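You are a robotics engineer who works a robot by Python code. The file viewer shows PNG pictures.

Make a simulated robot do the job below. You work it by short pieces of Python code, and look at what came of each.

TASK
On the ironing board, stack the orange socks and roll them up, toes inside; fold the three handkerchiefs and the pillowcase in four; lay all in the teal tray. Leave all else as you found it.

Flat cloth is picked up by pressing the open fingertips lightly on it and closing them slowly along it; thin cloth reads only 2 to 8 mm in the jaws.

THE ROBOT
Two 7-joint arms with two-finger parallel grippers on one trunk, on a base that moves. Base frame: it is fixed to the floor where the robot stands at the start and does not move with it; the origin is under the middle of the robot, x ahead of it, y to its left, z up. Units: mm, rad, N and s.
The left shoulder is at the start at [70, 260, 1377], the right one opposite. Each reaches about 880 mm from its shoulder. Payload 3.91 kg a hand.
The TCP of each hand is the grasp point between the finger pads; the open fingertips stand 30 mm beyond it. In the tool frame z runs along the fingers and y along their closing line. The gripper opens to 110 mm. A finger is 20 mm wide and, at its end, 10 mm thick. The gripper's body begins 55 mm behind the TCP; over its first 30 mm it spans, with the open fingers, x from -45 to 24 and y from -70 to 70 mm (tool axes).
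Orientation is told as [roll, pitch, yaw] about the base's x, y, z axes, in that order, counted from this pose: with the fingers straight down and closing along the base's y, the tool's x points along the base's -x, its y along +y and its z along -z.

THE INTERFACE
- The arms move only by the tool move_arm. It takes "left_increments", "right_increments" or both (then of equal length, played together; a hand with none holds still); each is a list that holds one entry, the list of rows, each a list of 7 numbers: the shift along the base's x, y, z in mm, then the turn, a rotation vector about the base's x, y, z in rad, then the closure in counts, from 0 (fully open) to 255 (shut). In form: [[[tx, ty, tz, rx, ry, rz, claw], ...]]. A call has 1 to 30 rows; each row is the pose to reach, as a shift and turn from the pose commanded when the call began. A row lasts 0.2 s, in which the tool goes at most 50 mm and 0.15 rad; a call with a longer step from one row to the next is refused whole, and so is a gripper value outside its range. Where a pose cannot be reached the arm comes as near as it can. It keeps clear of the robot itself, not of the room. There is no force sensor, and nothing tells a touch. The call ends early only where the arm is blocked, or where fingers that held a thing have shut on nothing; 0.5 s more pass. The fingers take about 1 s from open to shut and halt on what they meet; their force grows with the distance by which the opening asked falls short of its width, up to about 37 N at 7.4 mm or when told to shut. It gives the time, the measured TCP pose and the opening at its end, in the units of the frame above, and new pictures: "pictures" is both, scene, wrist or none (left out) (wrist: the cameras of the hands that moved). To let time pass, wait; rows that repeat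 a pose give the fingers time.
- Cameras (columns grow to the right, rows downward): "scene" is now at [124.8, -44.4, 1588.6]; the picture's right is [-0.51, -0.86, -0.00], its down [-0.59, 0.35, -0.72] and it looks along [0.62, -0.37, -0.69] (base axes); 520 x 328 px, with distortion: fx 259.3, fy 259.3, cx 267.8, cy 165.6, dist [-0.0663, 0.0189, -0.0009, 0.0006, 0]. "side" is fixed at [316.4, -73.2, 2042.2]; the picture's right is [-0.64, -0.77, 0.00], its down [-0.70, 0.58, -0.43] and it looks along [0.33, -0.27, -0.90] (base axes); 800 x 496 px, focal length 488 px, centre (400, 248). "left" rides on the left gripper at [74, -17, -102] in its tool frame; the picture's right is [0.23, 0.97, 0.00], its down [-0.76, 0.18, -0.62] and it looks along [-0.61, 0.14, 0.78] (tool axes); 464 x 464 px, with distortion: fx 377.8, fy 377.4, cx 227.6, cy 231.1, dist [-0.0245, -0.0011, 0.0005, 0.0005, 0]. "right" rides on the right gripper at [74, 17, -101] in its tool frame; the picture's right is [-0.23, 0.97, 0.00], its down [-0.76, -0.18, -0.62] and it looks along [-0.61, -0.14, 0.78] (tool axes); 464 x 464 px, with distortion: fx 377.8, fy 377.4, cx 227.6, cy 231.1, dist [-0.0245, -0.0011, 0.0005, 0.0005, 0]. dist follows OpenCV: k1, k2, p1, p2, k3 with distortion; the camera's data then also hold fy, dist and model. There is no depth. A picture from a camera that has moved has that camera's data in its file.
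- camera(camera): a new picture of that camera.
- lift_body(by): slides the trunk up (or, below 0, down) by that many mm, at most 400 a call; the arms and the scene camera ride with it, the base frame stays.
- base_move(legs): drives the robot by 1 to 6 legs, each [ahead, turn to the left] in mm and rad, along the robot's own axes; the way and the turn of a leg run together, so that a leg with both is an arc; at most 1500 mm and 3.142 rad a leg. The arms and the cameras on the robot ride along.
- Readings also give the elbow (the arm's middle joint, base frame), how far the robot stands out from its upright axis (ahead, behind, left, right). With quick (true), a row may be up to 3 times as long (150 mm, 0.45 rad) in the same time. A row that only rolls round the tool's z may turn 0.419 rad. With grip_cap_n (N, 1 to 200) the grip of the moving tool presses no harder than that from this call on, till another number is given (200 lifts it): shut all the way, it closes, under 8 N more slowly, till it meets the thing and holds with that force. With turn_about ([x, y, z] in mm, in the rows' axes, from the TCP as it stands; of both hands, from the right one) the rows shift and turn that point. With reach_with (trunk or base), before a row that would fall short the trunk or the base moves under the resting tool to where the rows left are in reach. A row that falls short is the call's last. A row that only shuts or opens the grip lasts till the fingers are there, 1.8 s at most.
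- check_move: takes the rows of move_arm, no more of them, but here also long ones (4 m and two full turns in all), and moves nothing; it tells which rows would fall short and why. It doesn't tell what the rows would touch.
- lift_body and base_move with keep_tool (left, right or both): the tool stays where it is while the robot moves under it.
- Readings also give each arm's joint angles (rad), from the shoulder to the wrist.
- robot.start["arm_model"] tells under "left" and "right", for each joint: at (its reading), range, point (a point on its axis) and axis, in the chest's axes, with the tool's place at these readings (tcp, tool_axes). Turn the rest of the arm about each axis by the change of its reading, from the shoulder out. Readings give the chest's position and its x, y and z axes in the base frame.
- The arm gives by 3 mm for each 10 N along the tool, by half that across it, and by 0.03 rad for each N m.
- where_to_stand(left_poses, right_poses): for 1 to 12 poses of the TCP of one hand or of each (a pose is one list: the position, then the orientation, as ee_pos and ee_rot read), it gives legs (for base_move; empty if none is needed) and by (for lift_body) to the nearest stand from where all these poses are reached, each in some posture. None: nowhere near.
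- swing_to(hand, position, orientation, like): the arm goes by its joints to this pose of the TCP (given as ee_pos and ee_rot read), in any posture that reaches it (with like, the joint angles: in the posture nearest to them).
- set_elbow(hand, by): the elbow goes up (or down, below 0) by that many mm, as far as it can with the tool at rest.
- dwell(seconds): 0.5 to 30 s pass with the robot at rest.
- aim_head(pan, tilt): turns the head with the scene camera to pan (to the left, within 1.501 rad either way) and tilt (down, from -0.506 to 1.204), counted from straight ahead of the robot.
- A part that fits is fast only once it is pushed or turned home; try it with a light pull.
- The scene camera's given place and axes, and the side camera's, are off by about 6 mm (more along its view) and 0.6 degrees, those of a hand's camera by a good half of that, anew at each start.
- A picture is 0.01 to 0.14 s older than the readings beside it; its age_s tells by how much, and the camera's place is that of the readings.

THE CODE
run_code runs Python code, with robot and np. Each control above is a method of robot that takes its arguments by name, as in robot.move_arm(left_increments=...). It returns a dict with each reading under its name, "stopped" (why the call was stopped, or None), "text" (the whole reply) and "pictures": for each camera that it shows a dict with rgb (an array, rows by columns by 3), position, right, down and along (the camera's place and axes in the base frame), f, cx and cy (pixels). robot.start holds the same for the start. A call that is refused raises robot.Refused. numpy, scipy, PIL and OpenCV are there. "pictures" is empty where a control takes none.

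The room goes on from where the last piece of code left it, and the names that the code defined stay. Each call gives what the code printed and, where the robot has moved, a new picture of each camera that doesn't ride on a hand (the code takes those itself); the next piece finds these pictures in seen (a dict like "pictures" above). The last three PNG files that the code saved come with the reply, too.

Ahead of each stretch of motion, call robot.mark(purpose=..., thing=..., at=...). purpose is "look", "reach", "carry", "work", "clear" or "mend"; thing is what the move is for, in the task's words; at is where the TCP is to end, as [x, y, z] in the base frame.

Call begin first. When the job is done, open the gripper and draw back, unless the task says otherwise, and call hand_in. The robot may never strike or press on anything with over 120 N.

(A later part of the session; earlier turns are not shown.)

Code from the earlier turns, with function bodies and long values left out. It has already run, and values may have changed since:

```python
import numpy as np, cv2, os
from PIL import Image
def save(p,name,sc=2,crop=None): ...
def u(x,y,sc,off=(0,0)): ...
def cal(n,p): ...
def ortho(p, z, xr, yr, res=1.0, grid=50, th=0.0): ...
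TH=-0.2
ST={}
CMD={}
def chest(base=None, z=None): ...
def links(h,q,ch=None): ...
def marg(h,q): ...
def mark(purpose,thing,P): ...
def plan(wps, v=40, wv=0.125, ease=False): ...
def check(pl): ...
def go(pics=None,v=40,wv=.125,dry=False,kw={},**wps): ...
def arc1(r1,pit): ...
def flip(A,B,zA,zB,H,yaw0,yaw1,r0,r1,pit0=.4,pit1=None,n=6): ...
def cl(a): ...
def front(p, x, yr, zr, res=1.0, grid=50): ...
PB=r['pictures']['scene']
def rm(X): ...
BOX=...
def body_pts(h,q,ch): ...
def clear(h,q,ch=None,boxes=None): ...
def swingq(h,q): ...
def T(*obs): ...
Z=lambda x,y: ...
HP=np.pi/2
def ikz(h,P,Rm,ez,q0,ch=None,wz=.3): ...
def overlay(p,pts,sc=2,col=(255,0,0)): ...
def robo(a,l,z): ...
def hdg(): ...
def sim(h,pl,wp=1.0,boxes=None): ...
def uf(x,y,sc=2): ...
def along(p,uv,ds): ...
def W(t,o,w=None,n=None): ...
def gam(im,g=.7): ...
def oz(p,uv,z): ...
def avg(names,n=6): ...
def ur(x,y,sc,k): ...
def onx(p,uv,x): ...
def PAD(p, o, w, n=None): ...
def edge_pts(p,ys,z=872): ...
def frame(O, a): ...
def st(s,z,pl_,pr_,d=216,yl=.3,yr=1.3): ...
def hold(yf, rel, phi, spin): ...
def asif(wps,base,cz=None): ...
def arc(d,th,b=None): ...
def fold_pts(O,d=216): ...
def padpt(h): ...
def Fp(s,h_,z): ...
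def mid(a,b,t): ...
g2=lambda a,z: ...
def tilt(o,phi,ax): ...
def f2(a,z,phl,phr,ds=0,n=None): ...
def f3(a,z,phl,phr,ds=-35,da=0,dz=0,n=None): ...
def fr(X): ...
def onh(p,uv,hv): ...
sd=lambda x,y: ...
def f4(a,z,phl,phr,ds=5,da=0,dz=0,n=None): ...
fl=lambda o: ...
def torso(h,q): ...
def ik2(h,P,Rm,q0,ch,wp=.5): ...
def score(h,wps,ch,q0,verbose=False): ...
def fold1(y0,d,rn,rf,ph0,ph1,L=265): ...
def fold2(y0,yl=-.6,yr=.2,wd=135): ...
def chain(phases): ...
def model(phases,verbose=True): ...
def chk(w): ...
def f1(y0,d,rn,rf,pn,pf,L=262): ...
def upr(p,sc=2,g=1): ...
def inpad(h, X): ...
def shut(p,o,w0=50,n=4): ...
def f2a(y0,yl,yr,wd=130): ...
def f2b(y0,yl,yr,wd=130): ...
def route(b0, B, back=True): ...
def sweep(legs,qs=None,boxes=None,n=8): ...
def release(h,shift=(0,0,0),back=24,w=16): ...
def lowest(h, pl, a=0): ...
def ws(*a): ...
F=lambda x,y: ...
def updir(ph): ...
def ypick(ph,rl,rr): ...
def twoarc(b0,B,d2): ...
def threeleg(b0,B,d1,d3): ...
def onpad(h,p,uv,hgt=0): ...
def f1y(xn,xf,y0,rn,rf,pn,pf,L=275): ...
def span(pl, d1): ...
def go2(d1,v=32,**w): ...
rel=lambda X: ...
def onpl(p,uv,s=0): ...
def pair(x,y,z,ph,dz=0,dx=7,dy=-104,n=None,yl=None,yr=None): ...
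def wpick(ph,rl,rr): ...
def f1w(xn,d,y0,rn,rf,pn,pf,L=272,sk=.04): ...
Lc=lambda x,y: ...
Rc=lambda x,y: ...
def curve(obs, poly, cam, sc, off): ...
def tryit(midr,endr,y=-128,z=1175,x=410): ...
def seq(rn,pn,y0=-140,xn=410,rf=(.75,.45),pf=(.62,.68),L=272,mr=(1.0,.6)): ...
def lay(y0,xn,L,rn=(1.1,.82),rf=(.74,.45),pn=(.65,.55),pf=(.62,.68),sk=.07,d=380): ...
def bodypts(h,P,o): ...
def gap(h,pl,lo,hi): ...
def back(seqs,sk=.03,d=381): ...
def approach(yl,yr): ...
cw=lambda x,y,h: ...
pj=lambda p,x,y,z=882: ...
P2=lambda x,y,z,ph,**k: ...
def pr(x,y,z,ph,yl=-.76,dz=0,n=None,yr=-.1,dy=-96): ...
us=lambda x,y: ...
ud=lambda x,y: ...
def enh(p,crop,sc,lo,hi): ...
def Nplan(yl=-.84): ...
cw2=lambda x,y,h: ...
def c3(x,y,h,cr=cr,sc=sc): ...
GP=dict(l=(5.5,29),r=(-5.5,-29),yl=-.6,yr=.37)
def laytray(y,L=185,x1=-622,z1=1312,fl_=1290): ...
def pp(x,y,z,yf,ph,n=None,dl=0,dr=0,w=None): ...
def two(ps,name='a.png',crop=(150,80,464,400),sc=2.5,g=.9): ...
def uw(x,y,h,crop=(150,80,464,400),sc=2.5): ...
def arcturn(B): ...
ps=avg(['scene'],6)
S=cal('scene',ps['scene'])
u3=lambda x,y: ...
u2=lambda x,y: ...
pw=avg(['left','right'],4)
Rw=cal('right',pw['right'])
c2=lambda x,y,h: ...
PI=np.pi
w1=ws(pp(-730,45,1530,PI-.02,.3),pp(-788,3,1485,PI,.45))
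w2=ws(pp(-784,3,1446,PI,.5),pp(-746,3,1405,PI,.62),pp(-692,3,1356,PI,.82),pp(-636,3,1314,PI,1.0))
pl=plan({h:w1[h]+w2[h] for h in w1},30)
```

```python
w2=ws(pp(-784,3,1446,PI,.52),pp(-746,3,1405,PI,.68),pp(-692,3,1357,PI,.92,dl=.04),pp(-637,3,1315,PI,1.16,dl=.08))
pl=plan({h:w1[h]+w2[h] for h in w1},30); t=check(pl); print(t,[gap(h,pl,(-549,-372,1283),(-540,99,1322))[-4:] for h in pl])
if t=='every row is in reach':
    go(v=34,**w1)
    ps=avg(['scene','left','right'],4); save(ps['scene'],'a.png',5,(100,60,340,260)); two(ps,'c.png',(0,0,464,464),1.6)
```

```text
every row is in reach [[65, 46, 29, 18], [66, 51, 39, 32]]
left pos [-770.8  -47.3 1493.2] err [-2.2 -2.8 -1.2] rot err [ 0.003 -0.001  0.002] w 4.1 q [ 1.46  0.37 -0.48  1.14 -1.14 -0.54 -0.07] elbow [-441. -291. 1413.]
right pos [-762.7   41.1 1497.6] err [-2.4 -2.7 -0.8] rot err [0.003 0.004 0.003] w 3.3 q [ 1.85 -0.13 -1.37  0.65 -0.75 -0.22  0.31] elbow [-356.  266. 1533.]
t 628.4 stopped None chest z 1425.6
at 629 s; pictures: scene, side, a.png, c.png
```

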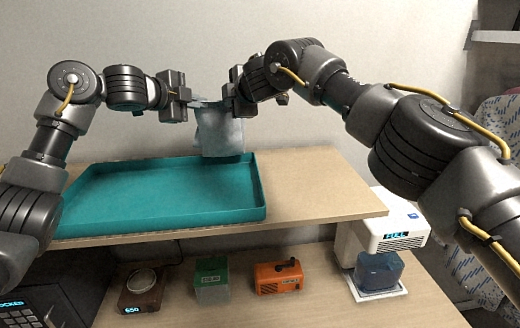

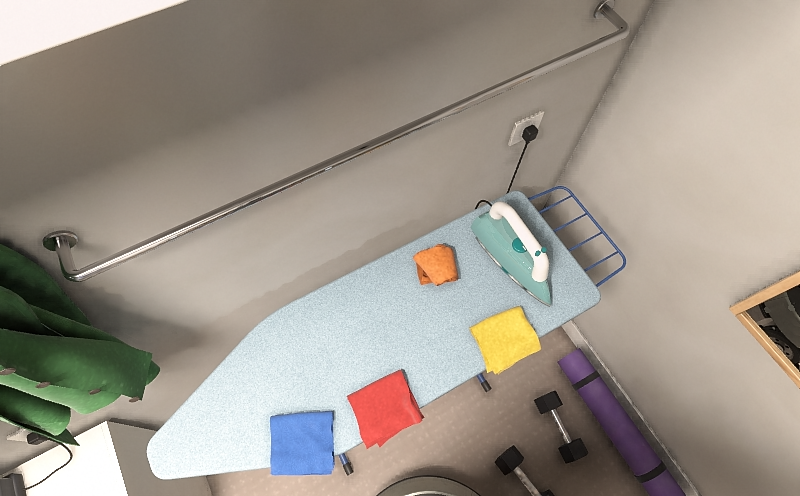

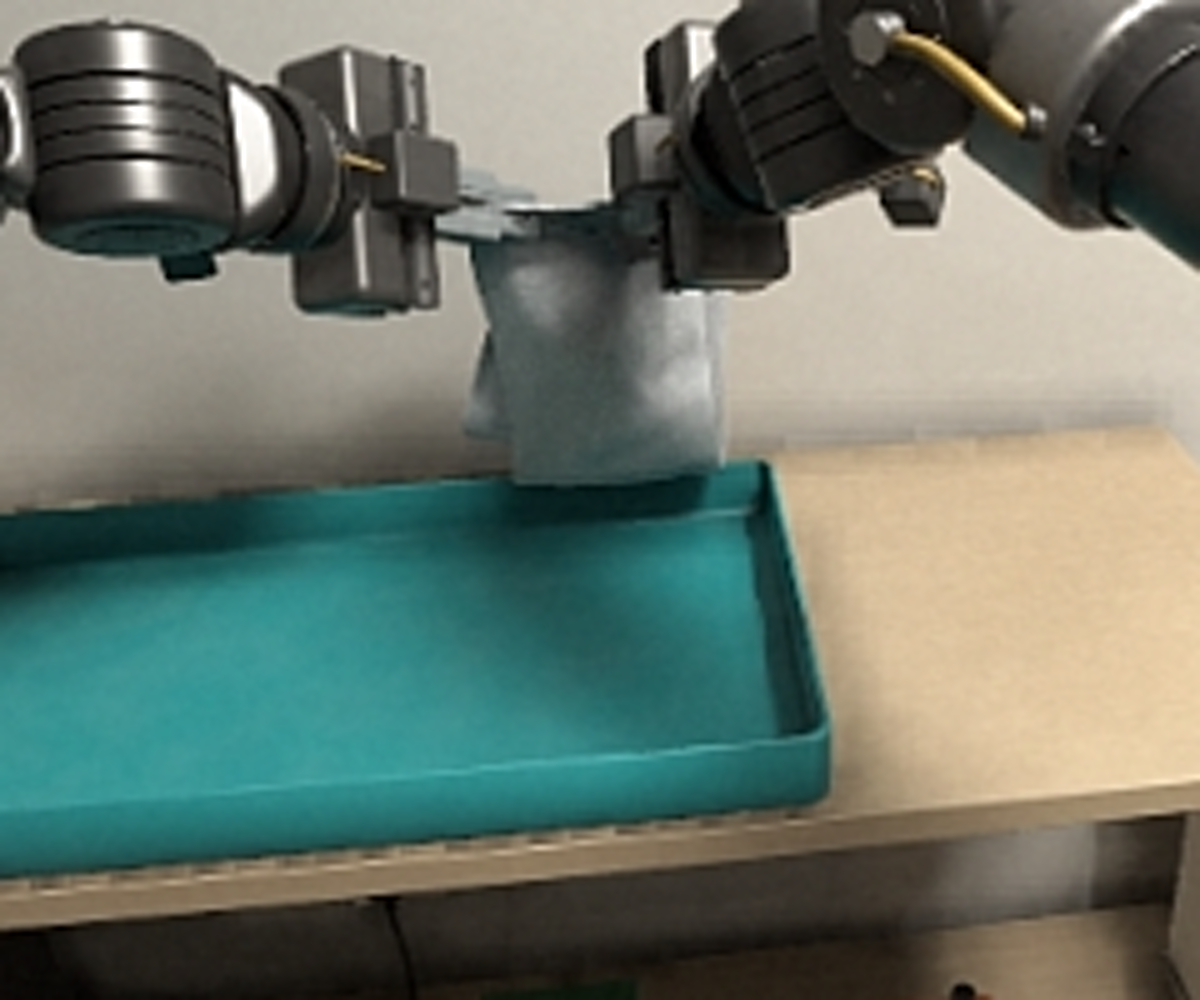

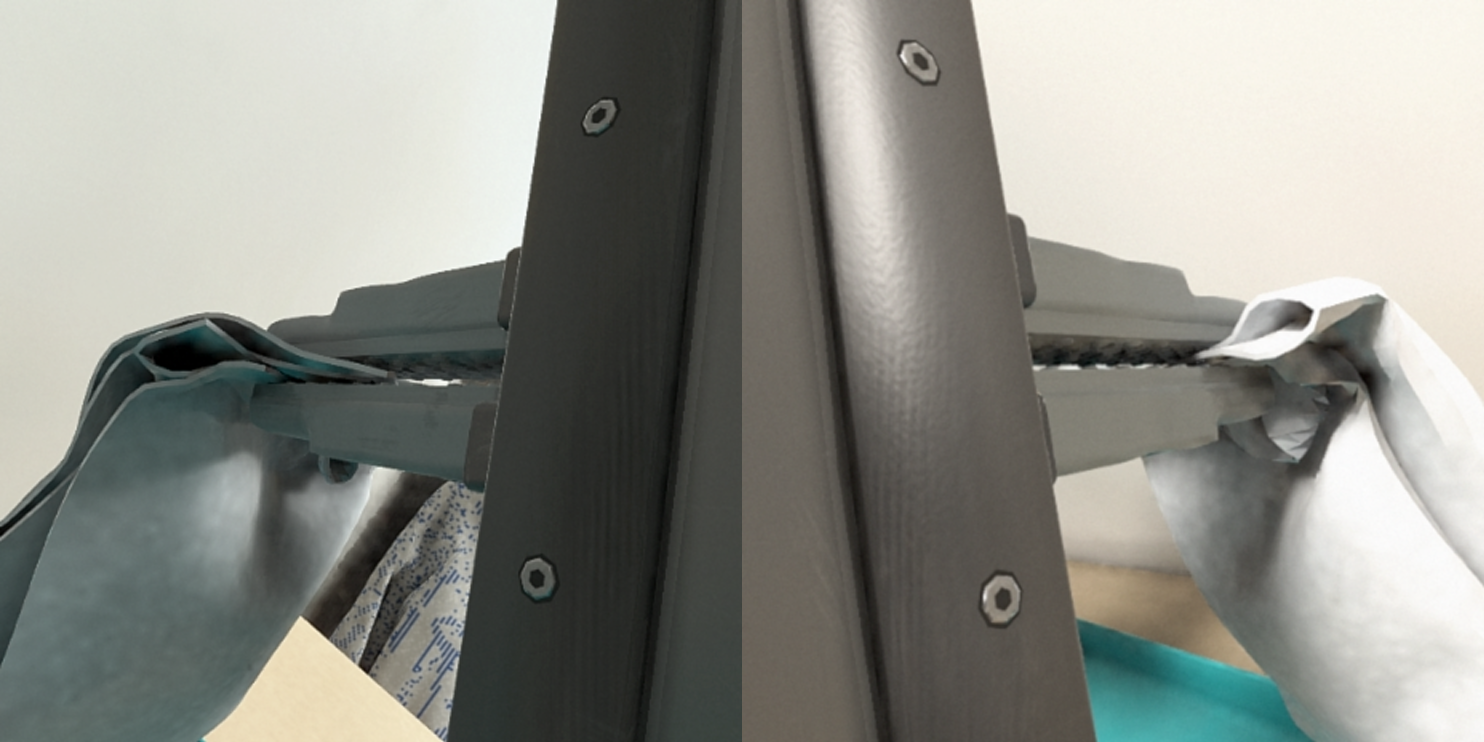

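```python
S=cal('scene',ps['scene']); u5=lambda x,y:u(x,y,5,(100,60))
print([[onx(S,u5(*p),x).round() for p in ((515,482),(720,468),(465,432))] for x in (-780,-800)])
w2=ws(pp(-783,8,1447,PI,.52),pp(-746,8,1406,PI,.68),pp(-692,8,1358,PI,.92,dl=.04))
go(v=26,**w2)
ps=avg(['scene','left','right'],4); save(ps['scene'],'a.png',5,(100,60,340,260)); two(ps,'c.png',(0,0,464,464),1.6)
```

```text
[[array([-780.,  -51., 1336.]), array([-780.,   64., 1336.]), array([-780.,  -75., 1368.])], [array([-800.,  -54., 1326.]), array([-800.,   65., 1326.]), array([-800.,  -78., 1360.])]]
left pos [-680.8  -41.1 1374.9] err [-2.3 -2.6 -0.8] rot err [-0.001  0.     0.004] w 4.1 q [ 1.43  0.48 -0.72  1.4  -1.46 -0.38  0.63] elbow [-433. -324. 1402.]
right pos [-674.8   47.1 1381.8] err [-1.4 -1.8 -0.7] rot err [ 0.001 -0.001 -0.003] w 3.3 q [ 1.76 -0.06 -1.28  0.9  -1.19 -0.2   0.64] elbow [-364.  297. 1506.]
t 632.0 stopped None chest z 1427.1
at 632 s; pictures: scene, side, a.png, c.png
```

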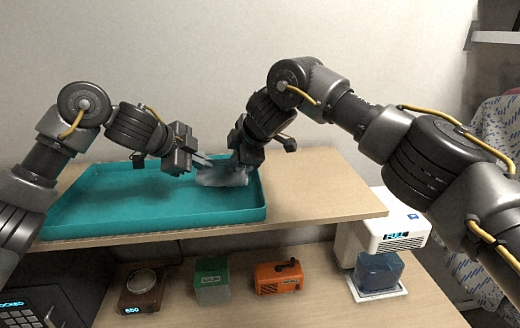

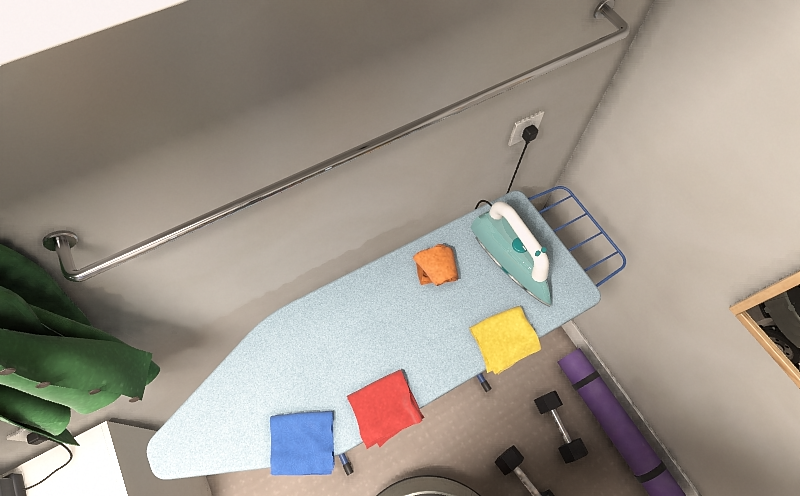

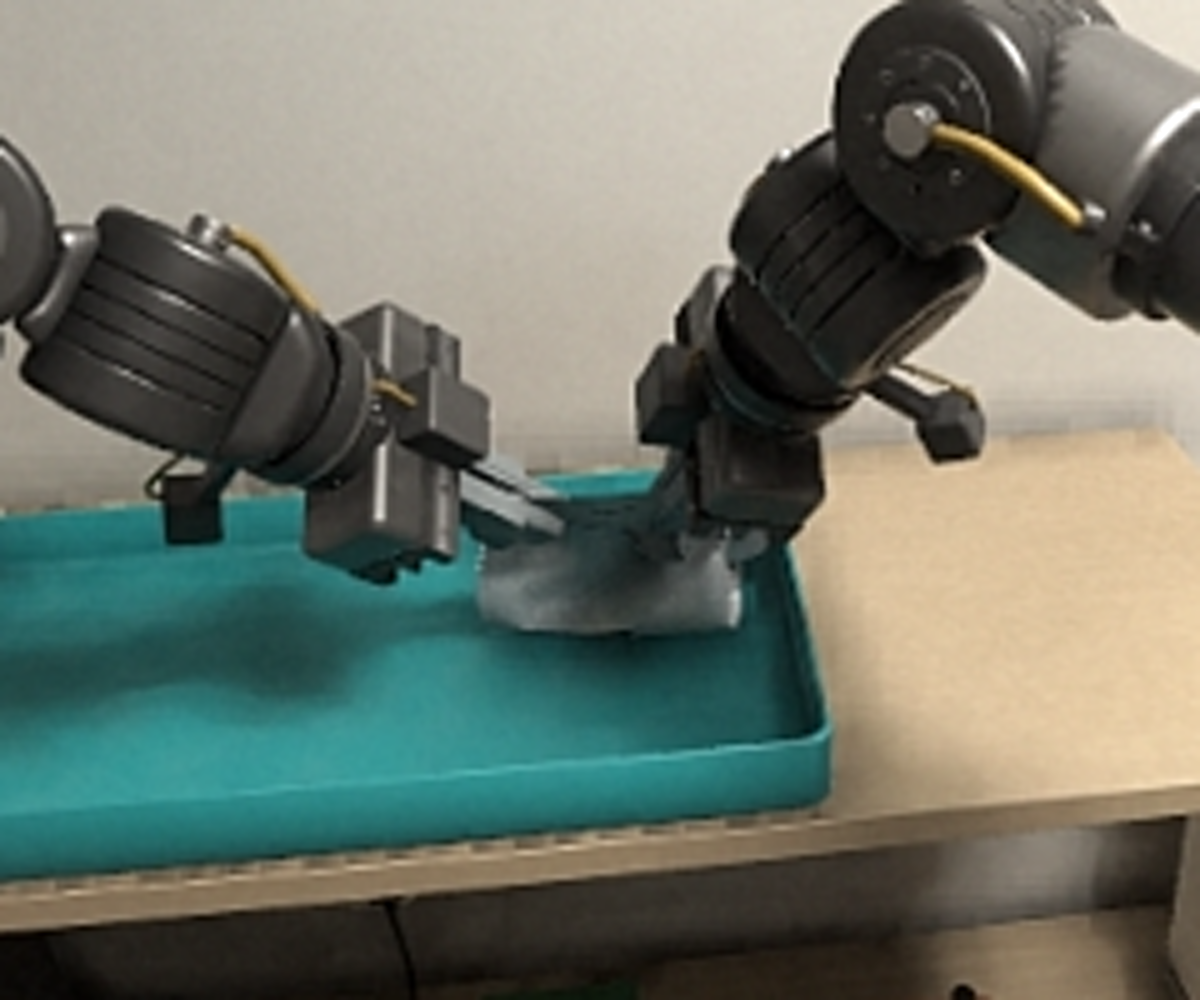

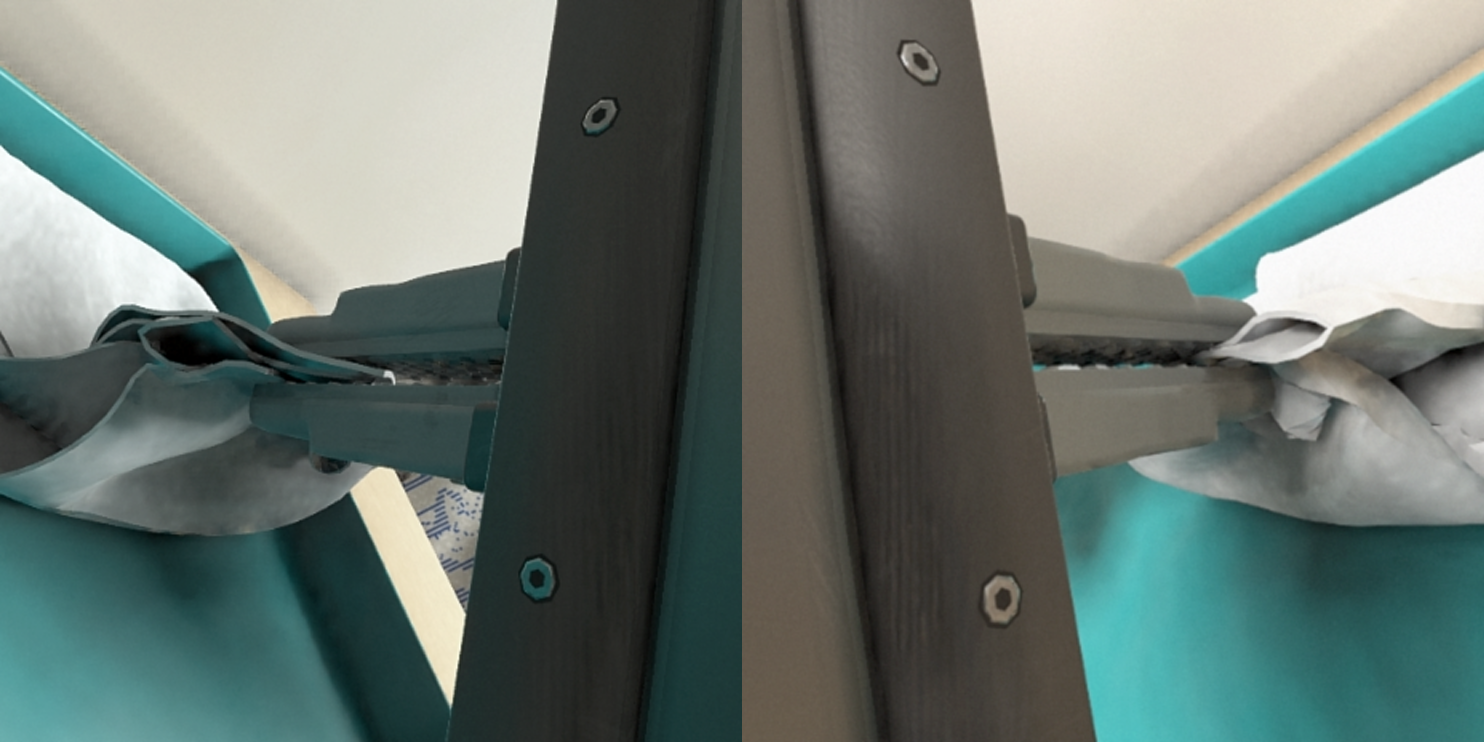

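```python
w3=ws(pp(-658,8,1333,PI,1.06,dl=.06),pp(-630,8,1314,PI,1.17,dl=.08))
pl=plan(w3,20); print(check(pl),[gap(h,pl,(-549,-372,1283),(-540,99,1322)) for h in pl])
go(v=20,**w3)
ps=avg(['scene','left','right'],4); save(ps['scene'],'a.png',5,(100,60,340,260)); two(ps,'c.png',(0,0,464,464),1.6)
```

```text
every row is in reach [[47, 33, 22, 17], [52, 42, 35, 32]]
left pos [-623.   -39.3 1334.6] err [-2.  -1.8 -0.5] rot err [-0.001  0.002 -0.002] w 4.1 q [ 1.52  0.55 -1.    1.55 -1.46 -0.13  0.97] elbow [-427. -347. 1427.]
right pos [-620.    47.5 1342.1] err [-2.  -1.4 -0.2] rot err [-0.003  0.002  0.004] w 3.3 q [ 1.77 -0.04 -1.36  1.   -1.31 -0.01  0.84] elbow [-364.  305. 1507.]
t 633.9 stopped None chest z 1426.1
at 634 s; pictures: scene, side, a.png, c.png
```

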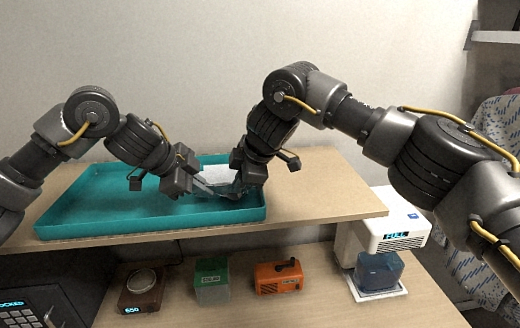

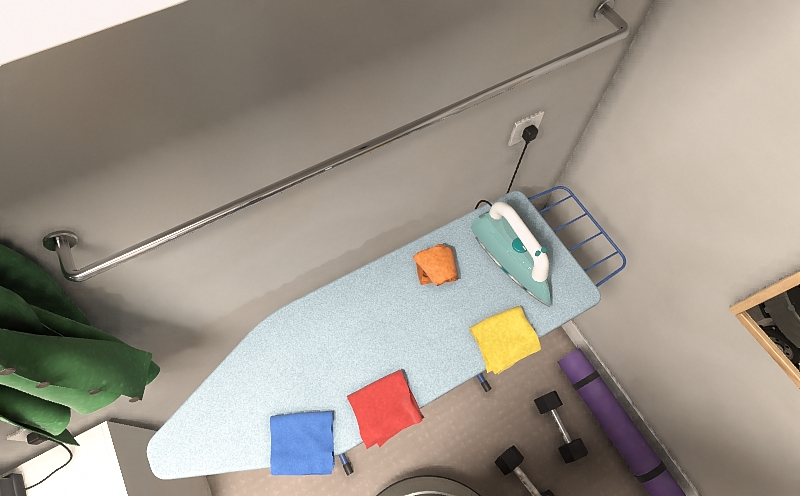

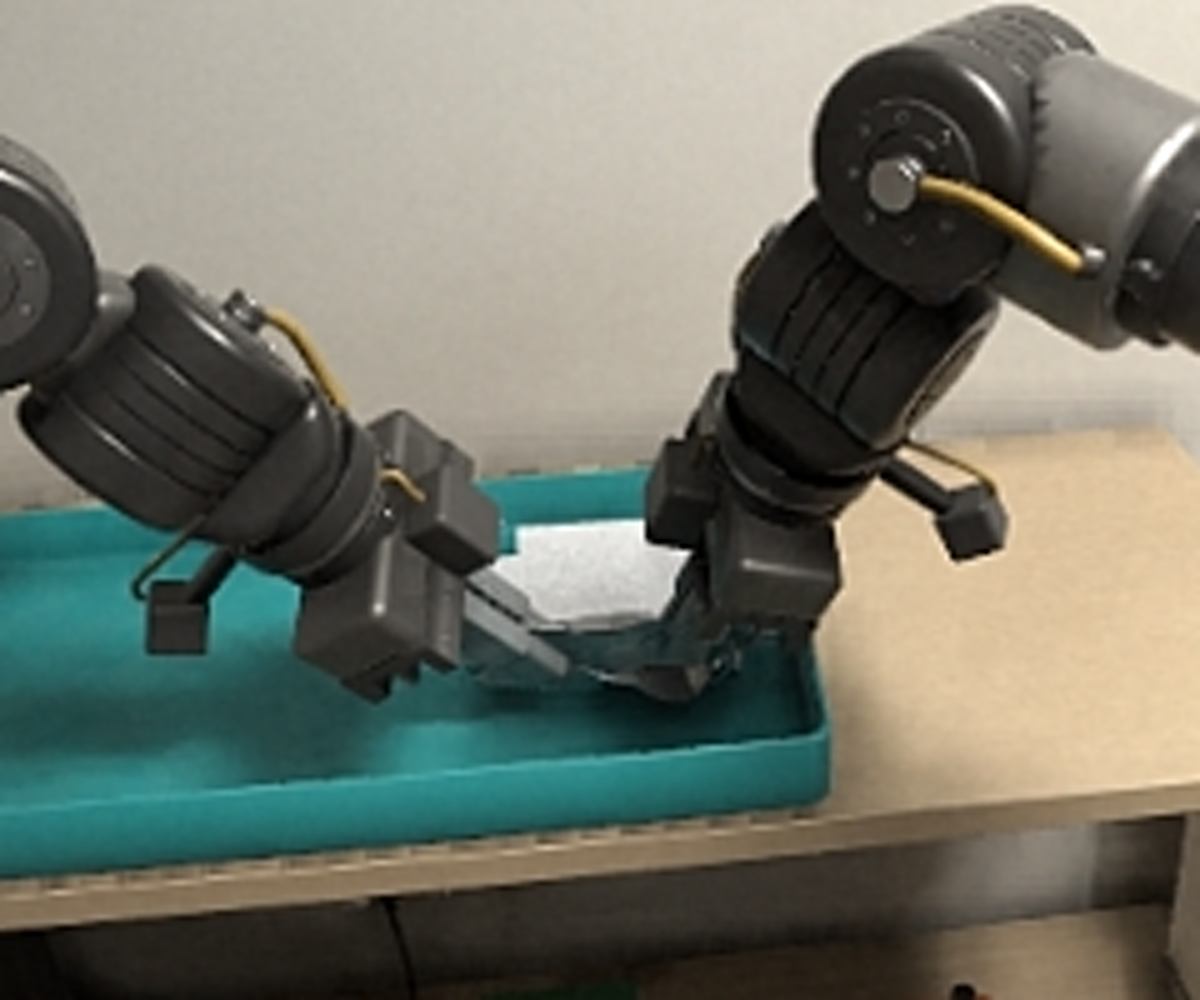

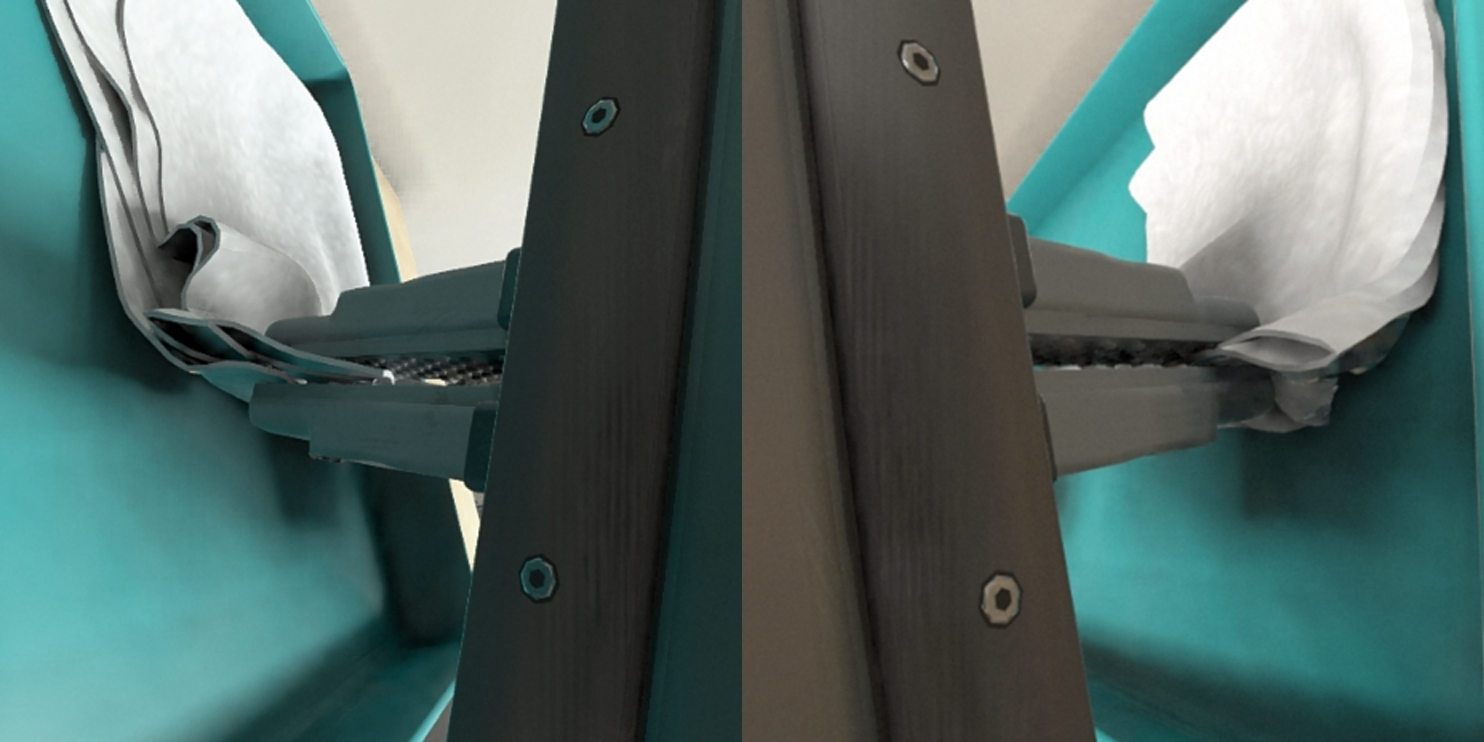

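```python
def letgo(dx=(13,26,40),dz=(5,20,50),w=(16,18,30),f=np.array([1.,0,0]),dph=(0,0,0)):
    out={}
    for h in ('left','right'):
        o=CMD[h][1]; p=padpt(h); ax=np.cross([0,0,1],f)
        out[h]=[PAD(p,o,w[0],2)]+[PAD(p+f*a+[0,0,b],tilt(o,d,ax),c,2) for a,b,c,d in zip(dx,dz,w,dph)]
    return out
w=letgo(); pl=plan(w); print(check(pl),[gap(h,pl,(-549,-372,1283),(-540,99,1322)) for h in pl])
mark('clear','pillowcase',w['left'][-1][0]); go(**w)
ps=avg(['scene','left','right'],4); save(ps['scene'],'a.png',5,(100,60,340,260)); two(ps,'c.png',(0,0,464,464),1.6)
```

```text
every row is in reach [[19, 20, 22, 25, 33, 43, 56, 74], [33, 34, 37, 41, 48, 59, 73, 92]]
left pos [-595.7  -38.8 1390. ] err [-1.7 -1.4 -0.6] rot err [-0.     0.004  0.002] w 30.0 q [ 1.8   0.62 -1.3   1.67 -1.31  0.06  1.17] elbow [-408. -369. 1508.]
right pos [-592.5   47.4 1396.8] err [-1.6 -1.4 -1. ] rot err [-0.001  0.002  0.002] w 29.6 q [ 1.96  0.01 -1.55  1.17 -1.22  0.2   1.05] elbow [-342.  319. 1572.]
t 636.2 stopped None chest z 1426.6
at 636 s; pictures: scene, side, a.png, c.png
```

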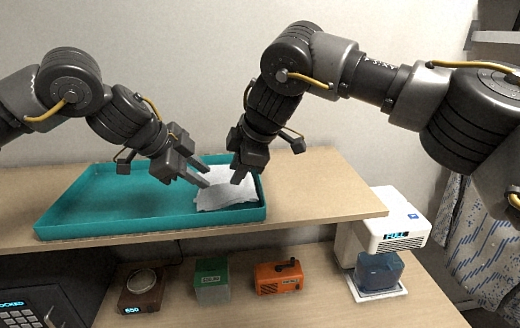

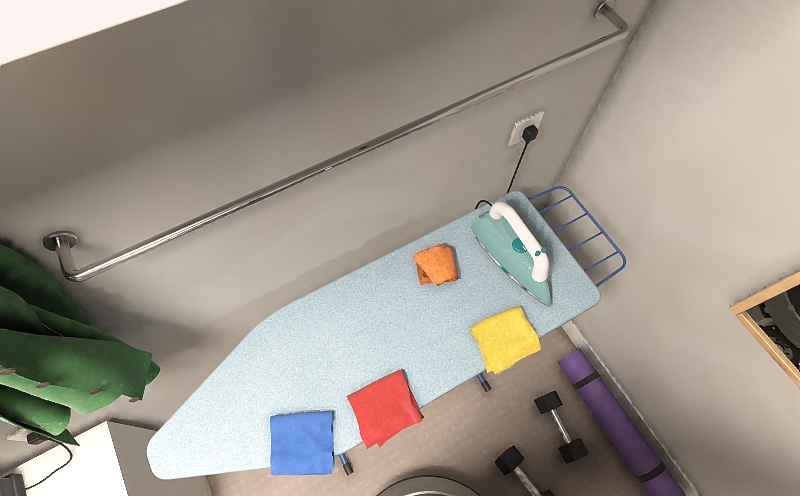

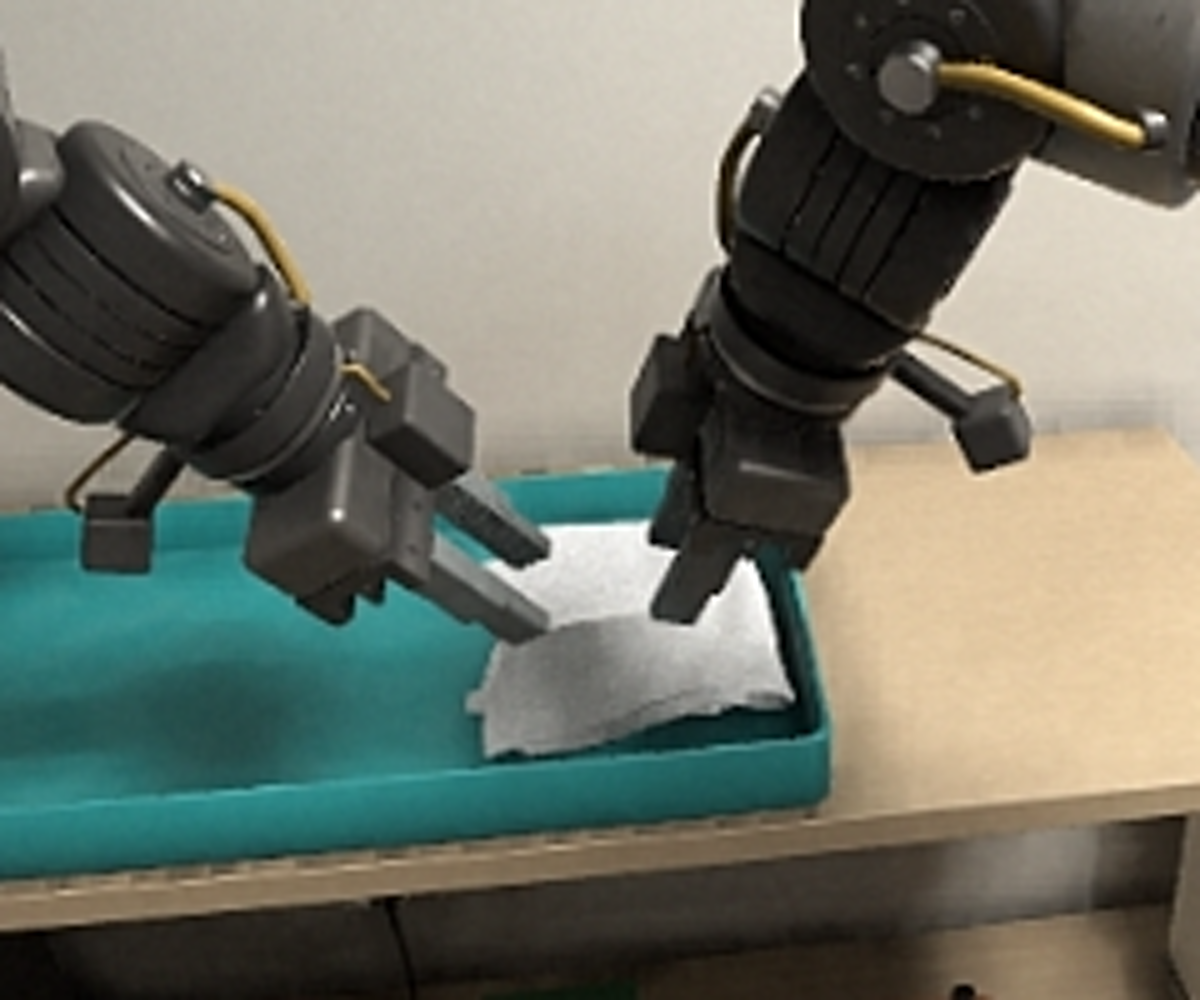

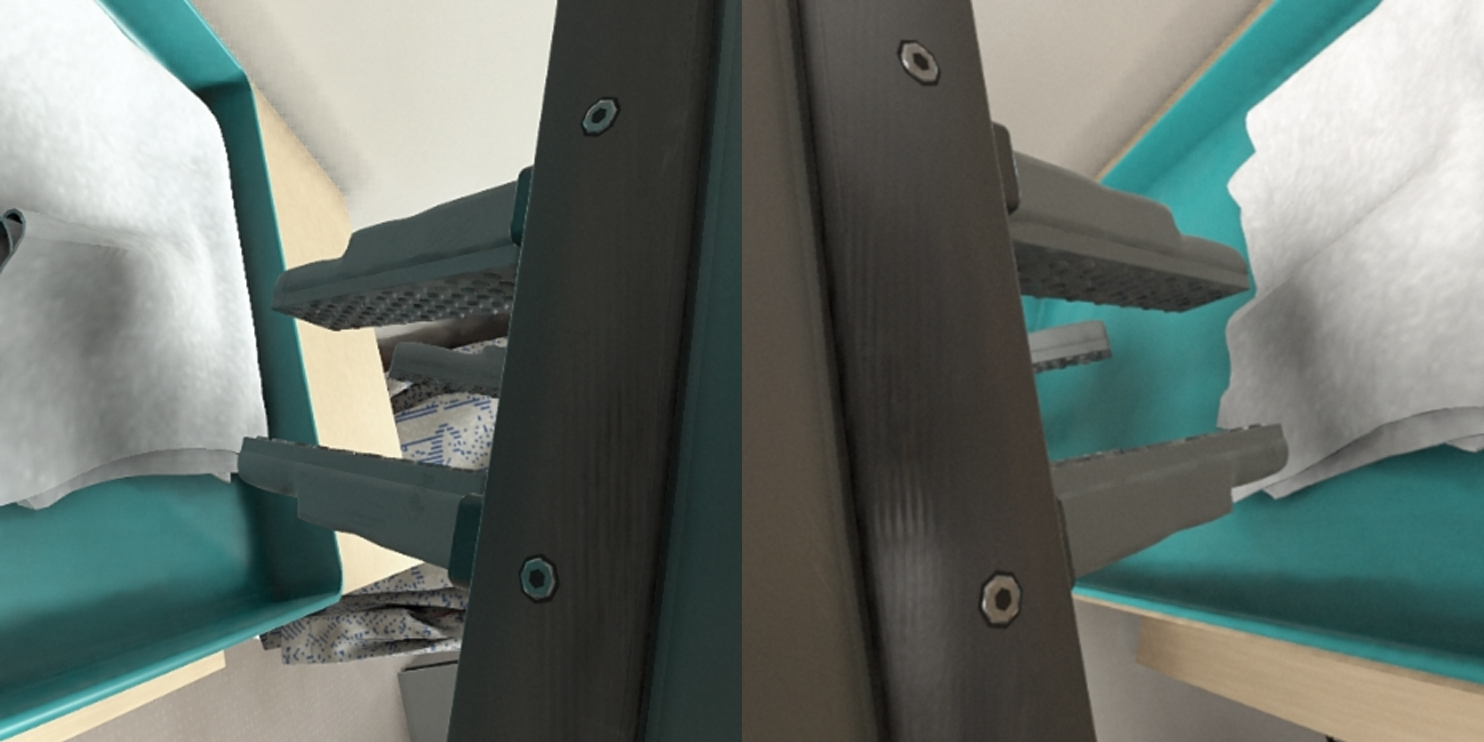

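```python
ps=avg(['scene','left','right'],8); S=cal('scene',ps['scene']); Lw=cal('left',ps['left']); Rw=cal('right',ps['right'])
Image.fromarray(np.hstack([ortho(p,1296,(-830,-520),(-120,120),.4,50,TH) for p in (S,Lw,Rw)])).save('b.png')
c6=lambda x,y,h:uw(x,y,h,(0,0,464,464),1.6)
print('wave top',T((Lw,c6(18,210,'left')),(S,u(497,642,5,(100,60)))),T((Lw,c6(18,210,'left')),(Rw,c6(1228,322,'right'))))
print('D corner',T((Rw,c6(1232,502,'right')),(S,u(485,757,5,(100,60)))),'C corner',T((Rw,c6(1275,498,'right')),(Lw,c6(37,508,'left'))))
print('B corner',T((Rw,c6(1219,425,'right')),(S,u(468,712,5,(100,60)))))
```

```text
wave top (array([-660.4,  -52.7, 1310.5]), [2.6, 2.6]) (array([-663.5,  -49.3, 1309.1]), [1.0, 1.0])
D corner (array([-589.8,  -54.6, 1291.7]), [0.1, 0.1]) C corner (array([-590.7,  -30.6, 1291.3]), [0.3, 0.3])
B corner (array([-623. ,  -65.8, 1293.9]), [0.4, 0.4])
at 636 s; pictures: b.png
```

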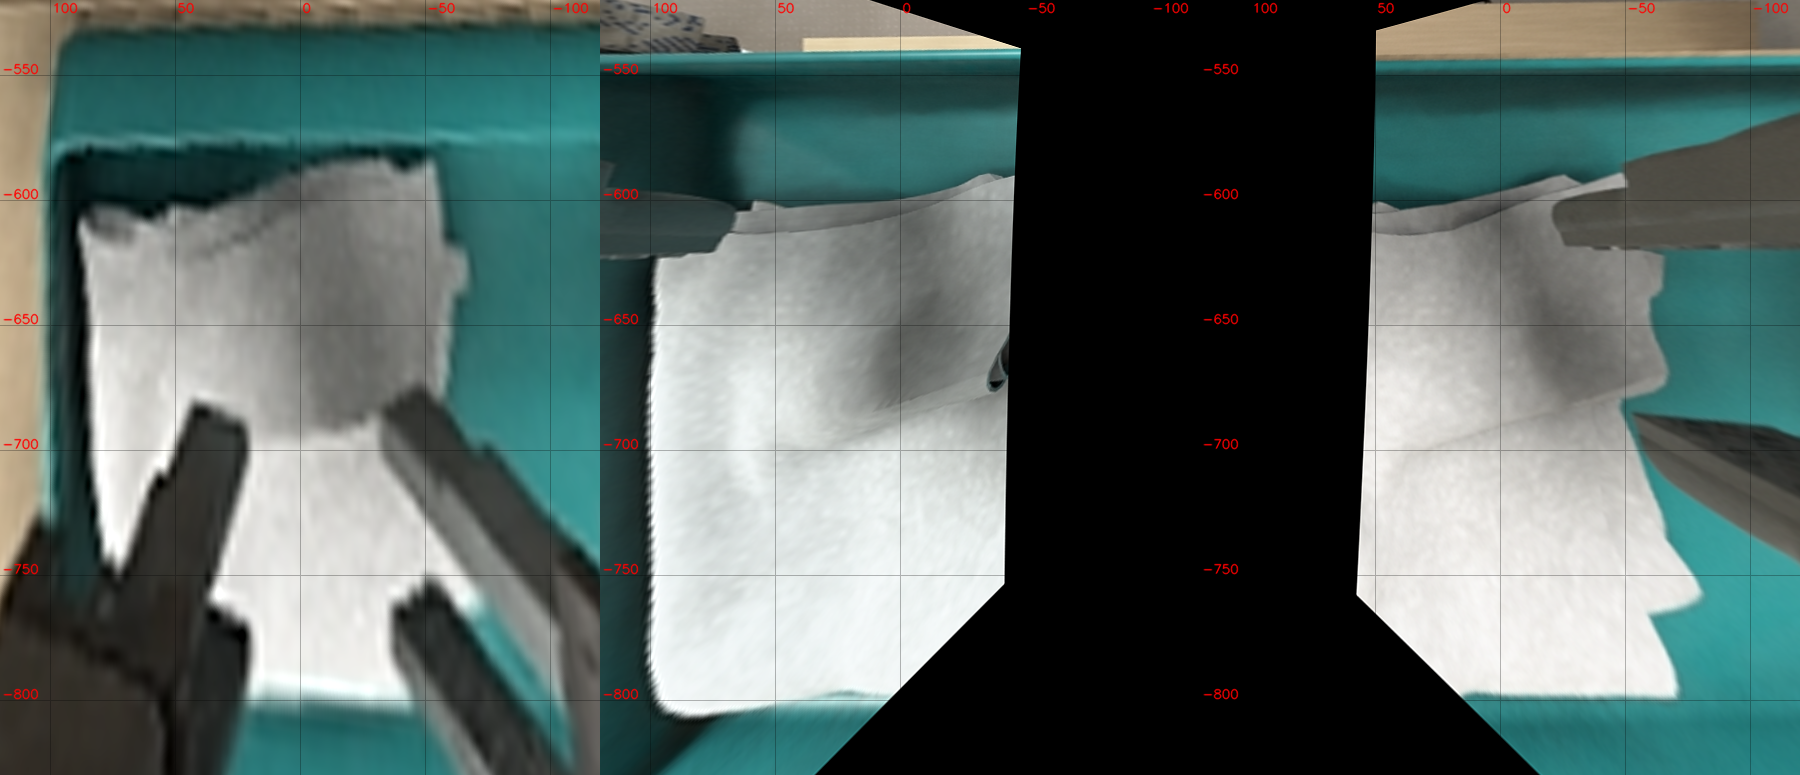

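```python
b0=(chest()[0][0],chest()[0][1],hdg()-2*PI); cz=ST['chest position'][2]
def trip(Bp,Bt,c,yf,yt,xt,L=105,czp=None,phg=0,hs=True):
    # pick at centre c (tips) with the cloth running along yf; lay with the far fold at xt, centre line yt
    f=np.array([np.cos(yf),np.sin(yf)]); c=np.array(c,float); hf=np.array([np.cos(Bp[2]),np.sin(Bp[2])]); B=np.array(Bp[:2]); ym=(yf+Bp[2])/2
    down=ws(pp(*((B+520*hf+c)/2),1180,ym,.55),pp(*(c-40*f),965,yf,.05+phg/2),pp(*(c-40*f),880,yf,phg),pp(*c,882,yf,phg))
    up=ws(pp(*(c+12*f),960,yf,.05),pp(*(c+60*f),1080,yf,.1),pp(*((B+640*hf)*.7+.3*(c+60*f)),1290,ym,.2),pp(*(B+660*hf),1480,Bp[2]+(PI-Bt[2]%(2*PI)),.35))
    lay=ws(pp(xt+12,yt,1290+L+40,PI,.5),pp(xt+14,yt,1290+L-5,PI,.6),pp(xt+50,yt,1290+L-45,PI,.85),pp(xt+L,yt,1310,PI,1.15))
    return [(Bp,czp or cz,down),(Bp,czp or cz,up),(Bt,cz,lay)]
GP.update(l=(0,36),r=(0,-36),yl=-.5,yr=.42)
for Bp,Bt in (((40,28,-.15),(40,28,-2.93)),((0,0,-.1),(40,0,-2.95)),((-30,-20,-.05),(20,-20,-2.98))):
    ph=trip(Bp,Bt,(427,-48),0,-148,-798); print(Bp,Bt,chk(chain(ph))[:220])
ph=trip((40,28,-.15),(40,28,-2.93),(427,-48),0,-148,-798); model(ph)
sweep([[0,3.14]])
```

```text
(40, 28, -0.15) (40, 28, -2.93) left hand would fall short: row 1, 2, 3, 4, 5, 6, 7, 8, 9, 10, 11, 12 (row 1: joint 3, 4 at its end (1 is at the shoulder); short by 38.0 mm and 0.087 rad; another posture of the arm reaches the last pose; with reach_wit
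(0, 0, -0.1) (40, 0, -2.95) left hand would fall short: row 2, 3, 4, 5, 6, 7, 8, 9, 10, 11, 12 (row 2: joint 3, 6 at its end (1 is at the shoulder); short by 111.0 mm and 0.244 rad; another posture of the arm reaches the last pose; with reach_with 
(-30, -20, -0.05) (20, -20, -2.98) left hand would fall short: row 2, 3, 4, 5, 6, 7, 8, 9, 10, 11, 12 (row 2: joint 3, 6 at its end (1 is at the shoulder); short by 87.0 mm and 0.192 rad; another posture of the arm reaches the last pose; with reach_with t
left
  base [40.   28.   -0.15]
     [ 493.  -13. 1180.] [ 1.34  0.44 -1.91  2.47 -0.16 -1.54  0.54] m 0.02 elb [ 507.  359. 1335.] board 265 coat 75
     [387. -12. 965.] [ 1.   -0.2  -2.56  1.71 -0.77 -2.    1.59] m -7.91 elb [ 426.  139. 1206.] board 29 coat 229
     [387. -12. 880.] [ 0.67 -0.28 -2.56  1.12 -1.25 -2.    2.07] m -7.2 elb [ 329.  124. 1129.] board 9 coat 314
     [427. -12. 882.] [ 0.72 -0.26 -2.56  1.11 -1.31 -2.    2.16] m -5.71 elb [ 346.  129. 1137.] board -10 coat 298
  base [40.   28.   -0.15]
     [439. -12. 960.] [ 1.02 -0.18 -2.56  1.65 -0.89 -2.    1.73] m -5.33 elb [ 434.  148. 1212.] board 29 coat 216
     [ 487.  -12. 1080.] [ 1.4  -0.11 -2.56  2.08 -0.53 -2.    1.45] m -2.84 elb [ 500.  164. 1337.] board 141 coat 159
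     [ 620.  -26. 1290.] [ 2.09 -0.15 -2.46  2.24 -1.25 -1.43  2.42] m 0.08 elb [ 467.  149. 1589.] board 354 rail 145
     [ 705.  -37. 1480.] [ 2.39 -0.24 -2.56  2.34 -1.46 -1.53  2.93] m -16.53 elb [ 396.  131. 1675.] board 475 rail 153
  base [40.   28.   -2.93]
     [-786. -184. 1435.] [ 1.96  0.17 -2.18  0.85 -0.13  0.38  0.81] m -22.96 elb [-314. -354. 1552.] board 620 side 496
     [-784. -184. 1390.] [ 1.84  0.17 -1.92  0.77 -0.41  0.4   0.57] m 0.29 elb [-325. -352. 1518.] board 620 side 498
     [-748. -184. 1350.] [ 1.85  0.14 -1.91  0.74 -0.64  0.53  0.59] m 0.27 elb [-327. -343. 1521.] board 620 side 507
     [-693. -184. 1310.] [ 1.87  0.11 -1.97  0.72 -0.84  0.72  0.65] m 0.26 elb [-329. -332. 1526.] board 620 side 518
right
  base [40.   28.   -0.15]
     [ 488.  -85. 1180.] [ 1.59  0.42 -2.1   2.48 -0.39 -1.4   0.92] m 0.03 elb [ 403. -421. 1419.] board 265 rail 304
     [387. -84. 965.] [ 1.08 -0.1  -2.56  1.87 -1.12 -2.    1.85] m -9.93 elb [ 394. -231. 1228.] board 43 iron 261
     [387. -84. 880.] [ 0.83 -0.16 -2.56  1.43 -1.37 -2.    2.13] m -11.4 elb [ 335. -200. 1157.] board -2 iron 272
     [427. -84. 882.] [ 0.85 -0.17 -2.56  1.38 -1.44 -2.    2.23] m -10.1 elb [ 341. -198. 1164.] board -10 iron 273
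  base [40.   28.   -0.15]
     [439. -84. 960.] [ 1.09 -0.11 -2.56  1.75 -1.25 -2.    2.02] m -7.69 elb [ 395. -228. 1230.] board 42 iron 264
     [ 487.  -84. 1080.] [ 1.42 -0.06 -2.56  2.11 -1.06 -2.    1.89] m -3.11 elb [ 441. -254. 1344.] board 148 iron 259
     [ 614.  -98. 1290.] [ 2.07 -0.22 -2.56  2.25 -1.46 -1.51  2.7 ] m -1.06 elb [ 415. -192. 1578.] board 352 rail 158
     [ 680. -104. 1480.] [ 2.29  0.24 -1.89  1.93 -1.05 -0.64  1.6 ] m 0.34 elb [ 346. -343. 1666.] board 560 rail 108
  base [40.   28.   -2.93]
     [-786. -112. 1435.] [ 1.89  0.15 -1.68  1.06 -0.77 -0.37  0.8 ] m 0.5 elb [-441.  219. 1544.] board 690 coat 667
     [-784. -112. 1390.] [ 1.81  0.15 -1.59  1.02 -0.83 -0.36  0.76] m 0.47 elb [-449.  215. 1515.] board 690 coat 667
     [-748. -112. 1350.] [ 1.81  0.12 -1.58  0.98 -0.99 -0.19  0.89] m 0.44 elb [-446.  205. 1518.] board 690 coat 667
     [-693. -112. 1310.] [ 1.86  0.1  -1.71  0.99 -1.07  0.12  1.1 ] m 0.4 elb [-441.  196. 1531.] board 690 coat 667
end [39.66 28.34  6.13] {'shelf': (66, 'left'), 'tray': (32, 'right'), 'dehum': (456, 'right'), 'bwall': (298, 'right'), 'board': (467, 'left'), 'iron': (328, 'right'), 'rail': (50, 'left'), 'wall': (146, 'left'), 'coat': (50, 'left'), 'side': (256, 'left'), 'plug': (432, 'left')}
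at 636 s; pictures: scene, side
```

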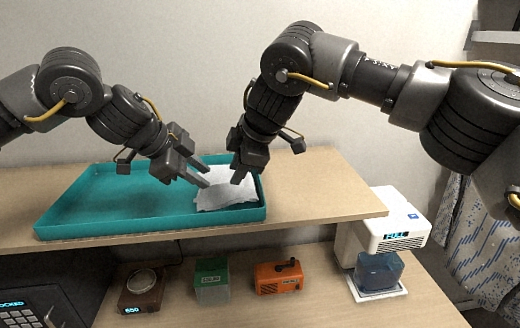

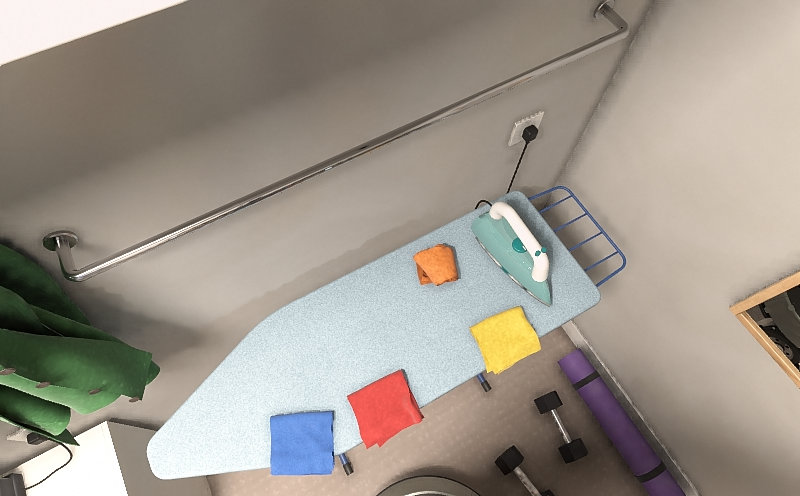

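```python
SEED={'left':[np.array([.05,-.1,-1.,1.35,1.3,.05,-1.5]),np.array([.6,.3,-1.5,1.3,.4,.1,-.7])],'right':[np.array([.8,.33,-1.7,1.15,.4,.5,-.56]),np.array([.1,0,-1.0,1.4,1.1,0,-1.4])]}
def best(h,P,o,ch):
    b=(-9,None)
    for q in SEED[h]:
        for _ in range(2): q,e=ik2(h,P,o,q,ch,wp=.2)
        m=min(marg(h,q),(torso(h,q)-72)/100,abs(abs(q[5])-1.57)*.7,(q[3]-.35)*.7)-e/10
        if m>b[0]: b=(m,q)
    return b
import time; t0=time.time()
for dist in (400,460,520):
    for cz_ in (1426,1330):
        print(dist,cz_,[ (yl,round(min(best('left',*W((dist+dx,36,z),hold(0,-yl,0,HP))[:2],chest((0,0,0),cz_))[0] for dx,z in ((-40,875),(0,882),(12,1000))),2)) for yl in (.35,.5,.65,.8,.95)])
print(time.time()-t0)
```

```text
400 1426 [(0.35, np.float64(-0.66)), (0.5, np.float64(-0.26)), (0.65, np.float64(0.12)), (0.8, np.float64(0.5)), (0.95, np.float64(0.67))]
400 1330 [(0.35, np.float64(-0.59)), (0.5, np.float64(-0.2)), (0.65, np.float64(0.19)), (0.8, 0.36), (0.95, 0.4)]
460 1426 [(0.35, np.float64(-0.33)), (0.5, np.float64(0.01)), (0.65, np.float64(0.42)), (0.8, np.float64(0.6)), (0.95, np.float64(0.58))]
460 1330 [(0.35, np.float64(-0.3)), (0.5, np.float64(0.1)), (0.65, 0.46), (0.8, 0.49), (0.95, 0.53)]
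520 1426 [(0.35, np.float64(0.15)), (0.5, np.float64(0.51)), (0.65, np.float64(0.51)), (0.8, np.float64(0.49)), (0.95, np.float64(0.45))]
520 1330 [(0.35, np.float64(0.26)), (0.5, np.float64(0.57)), (0.65, 0.59), (0.8, 0.63), (0.95, 0.69)]
11.976072549819946
at 636 s; pictures: none, as the robot has not moved
```

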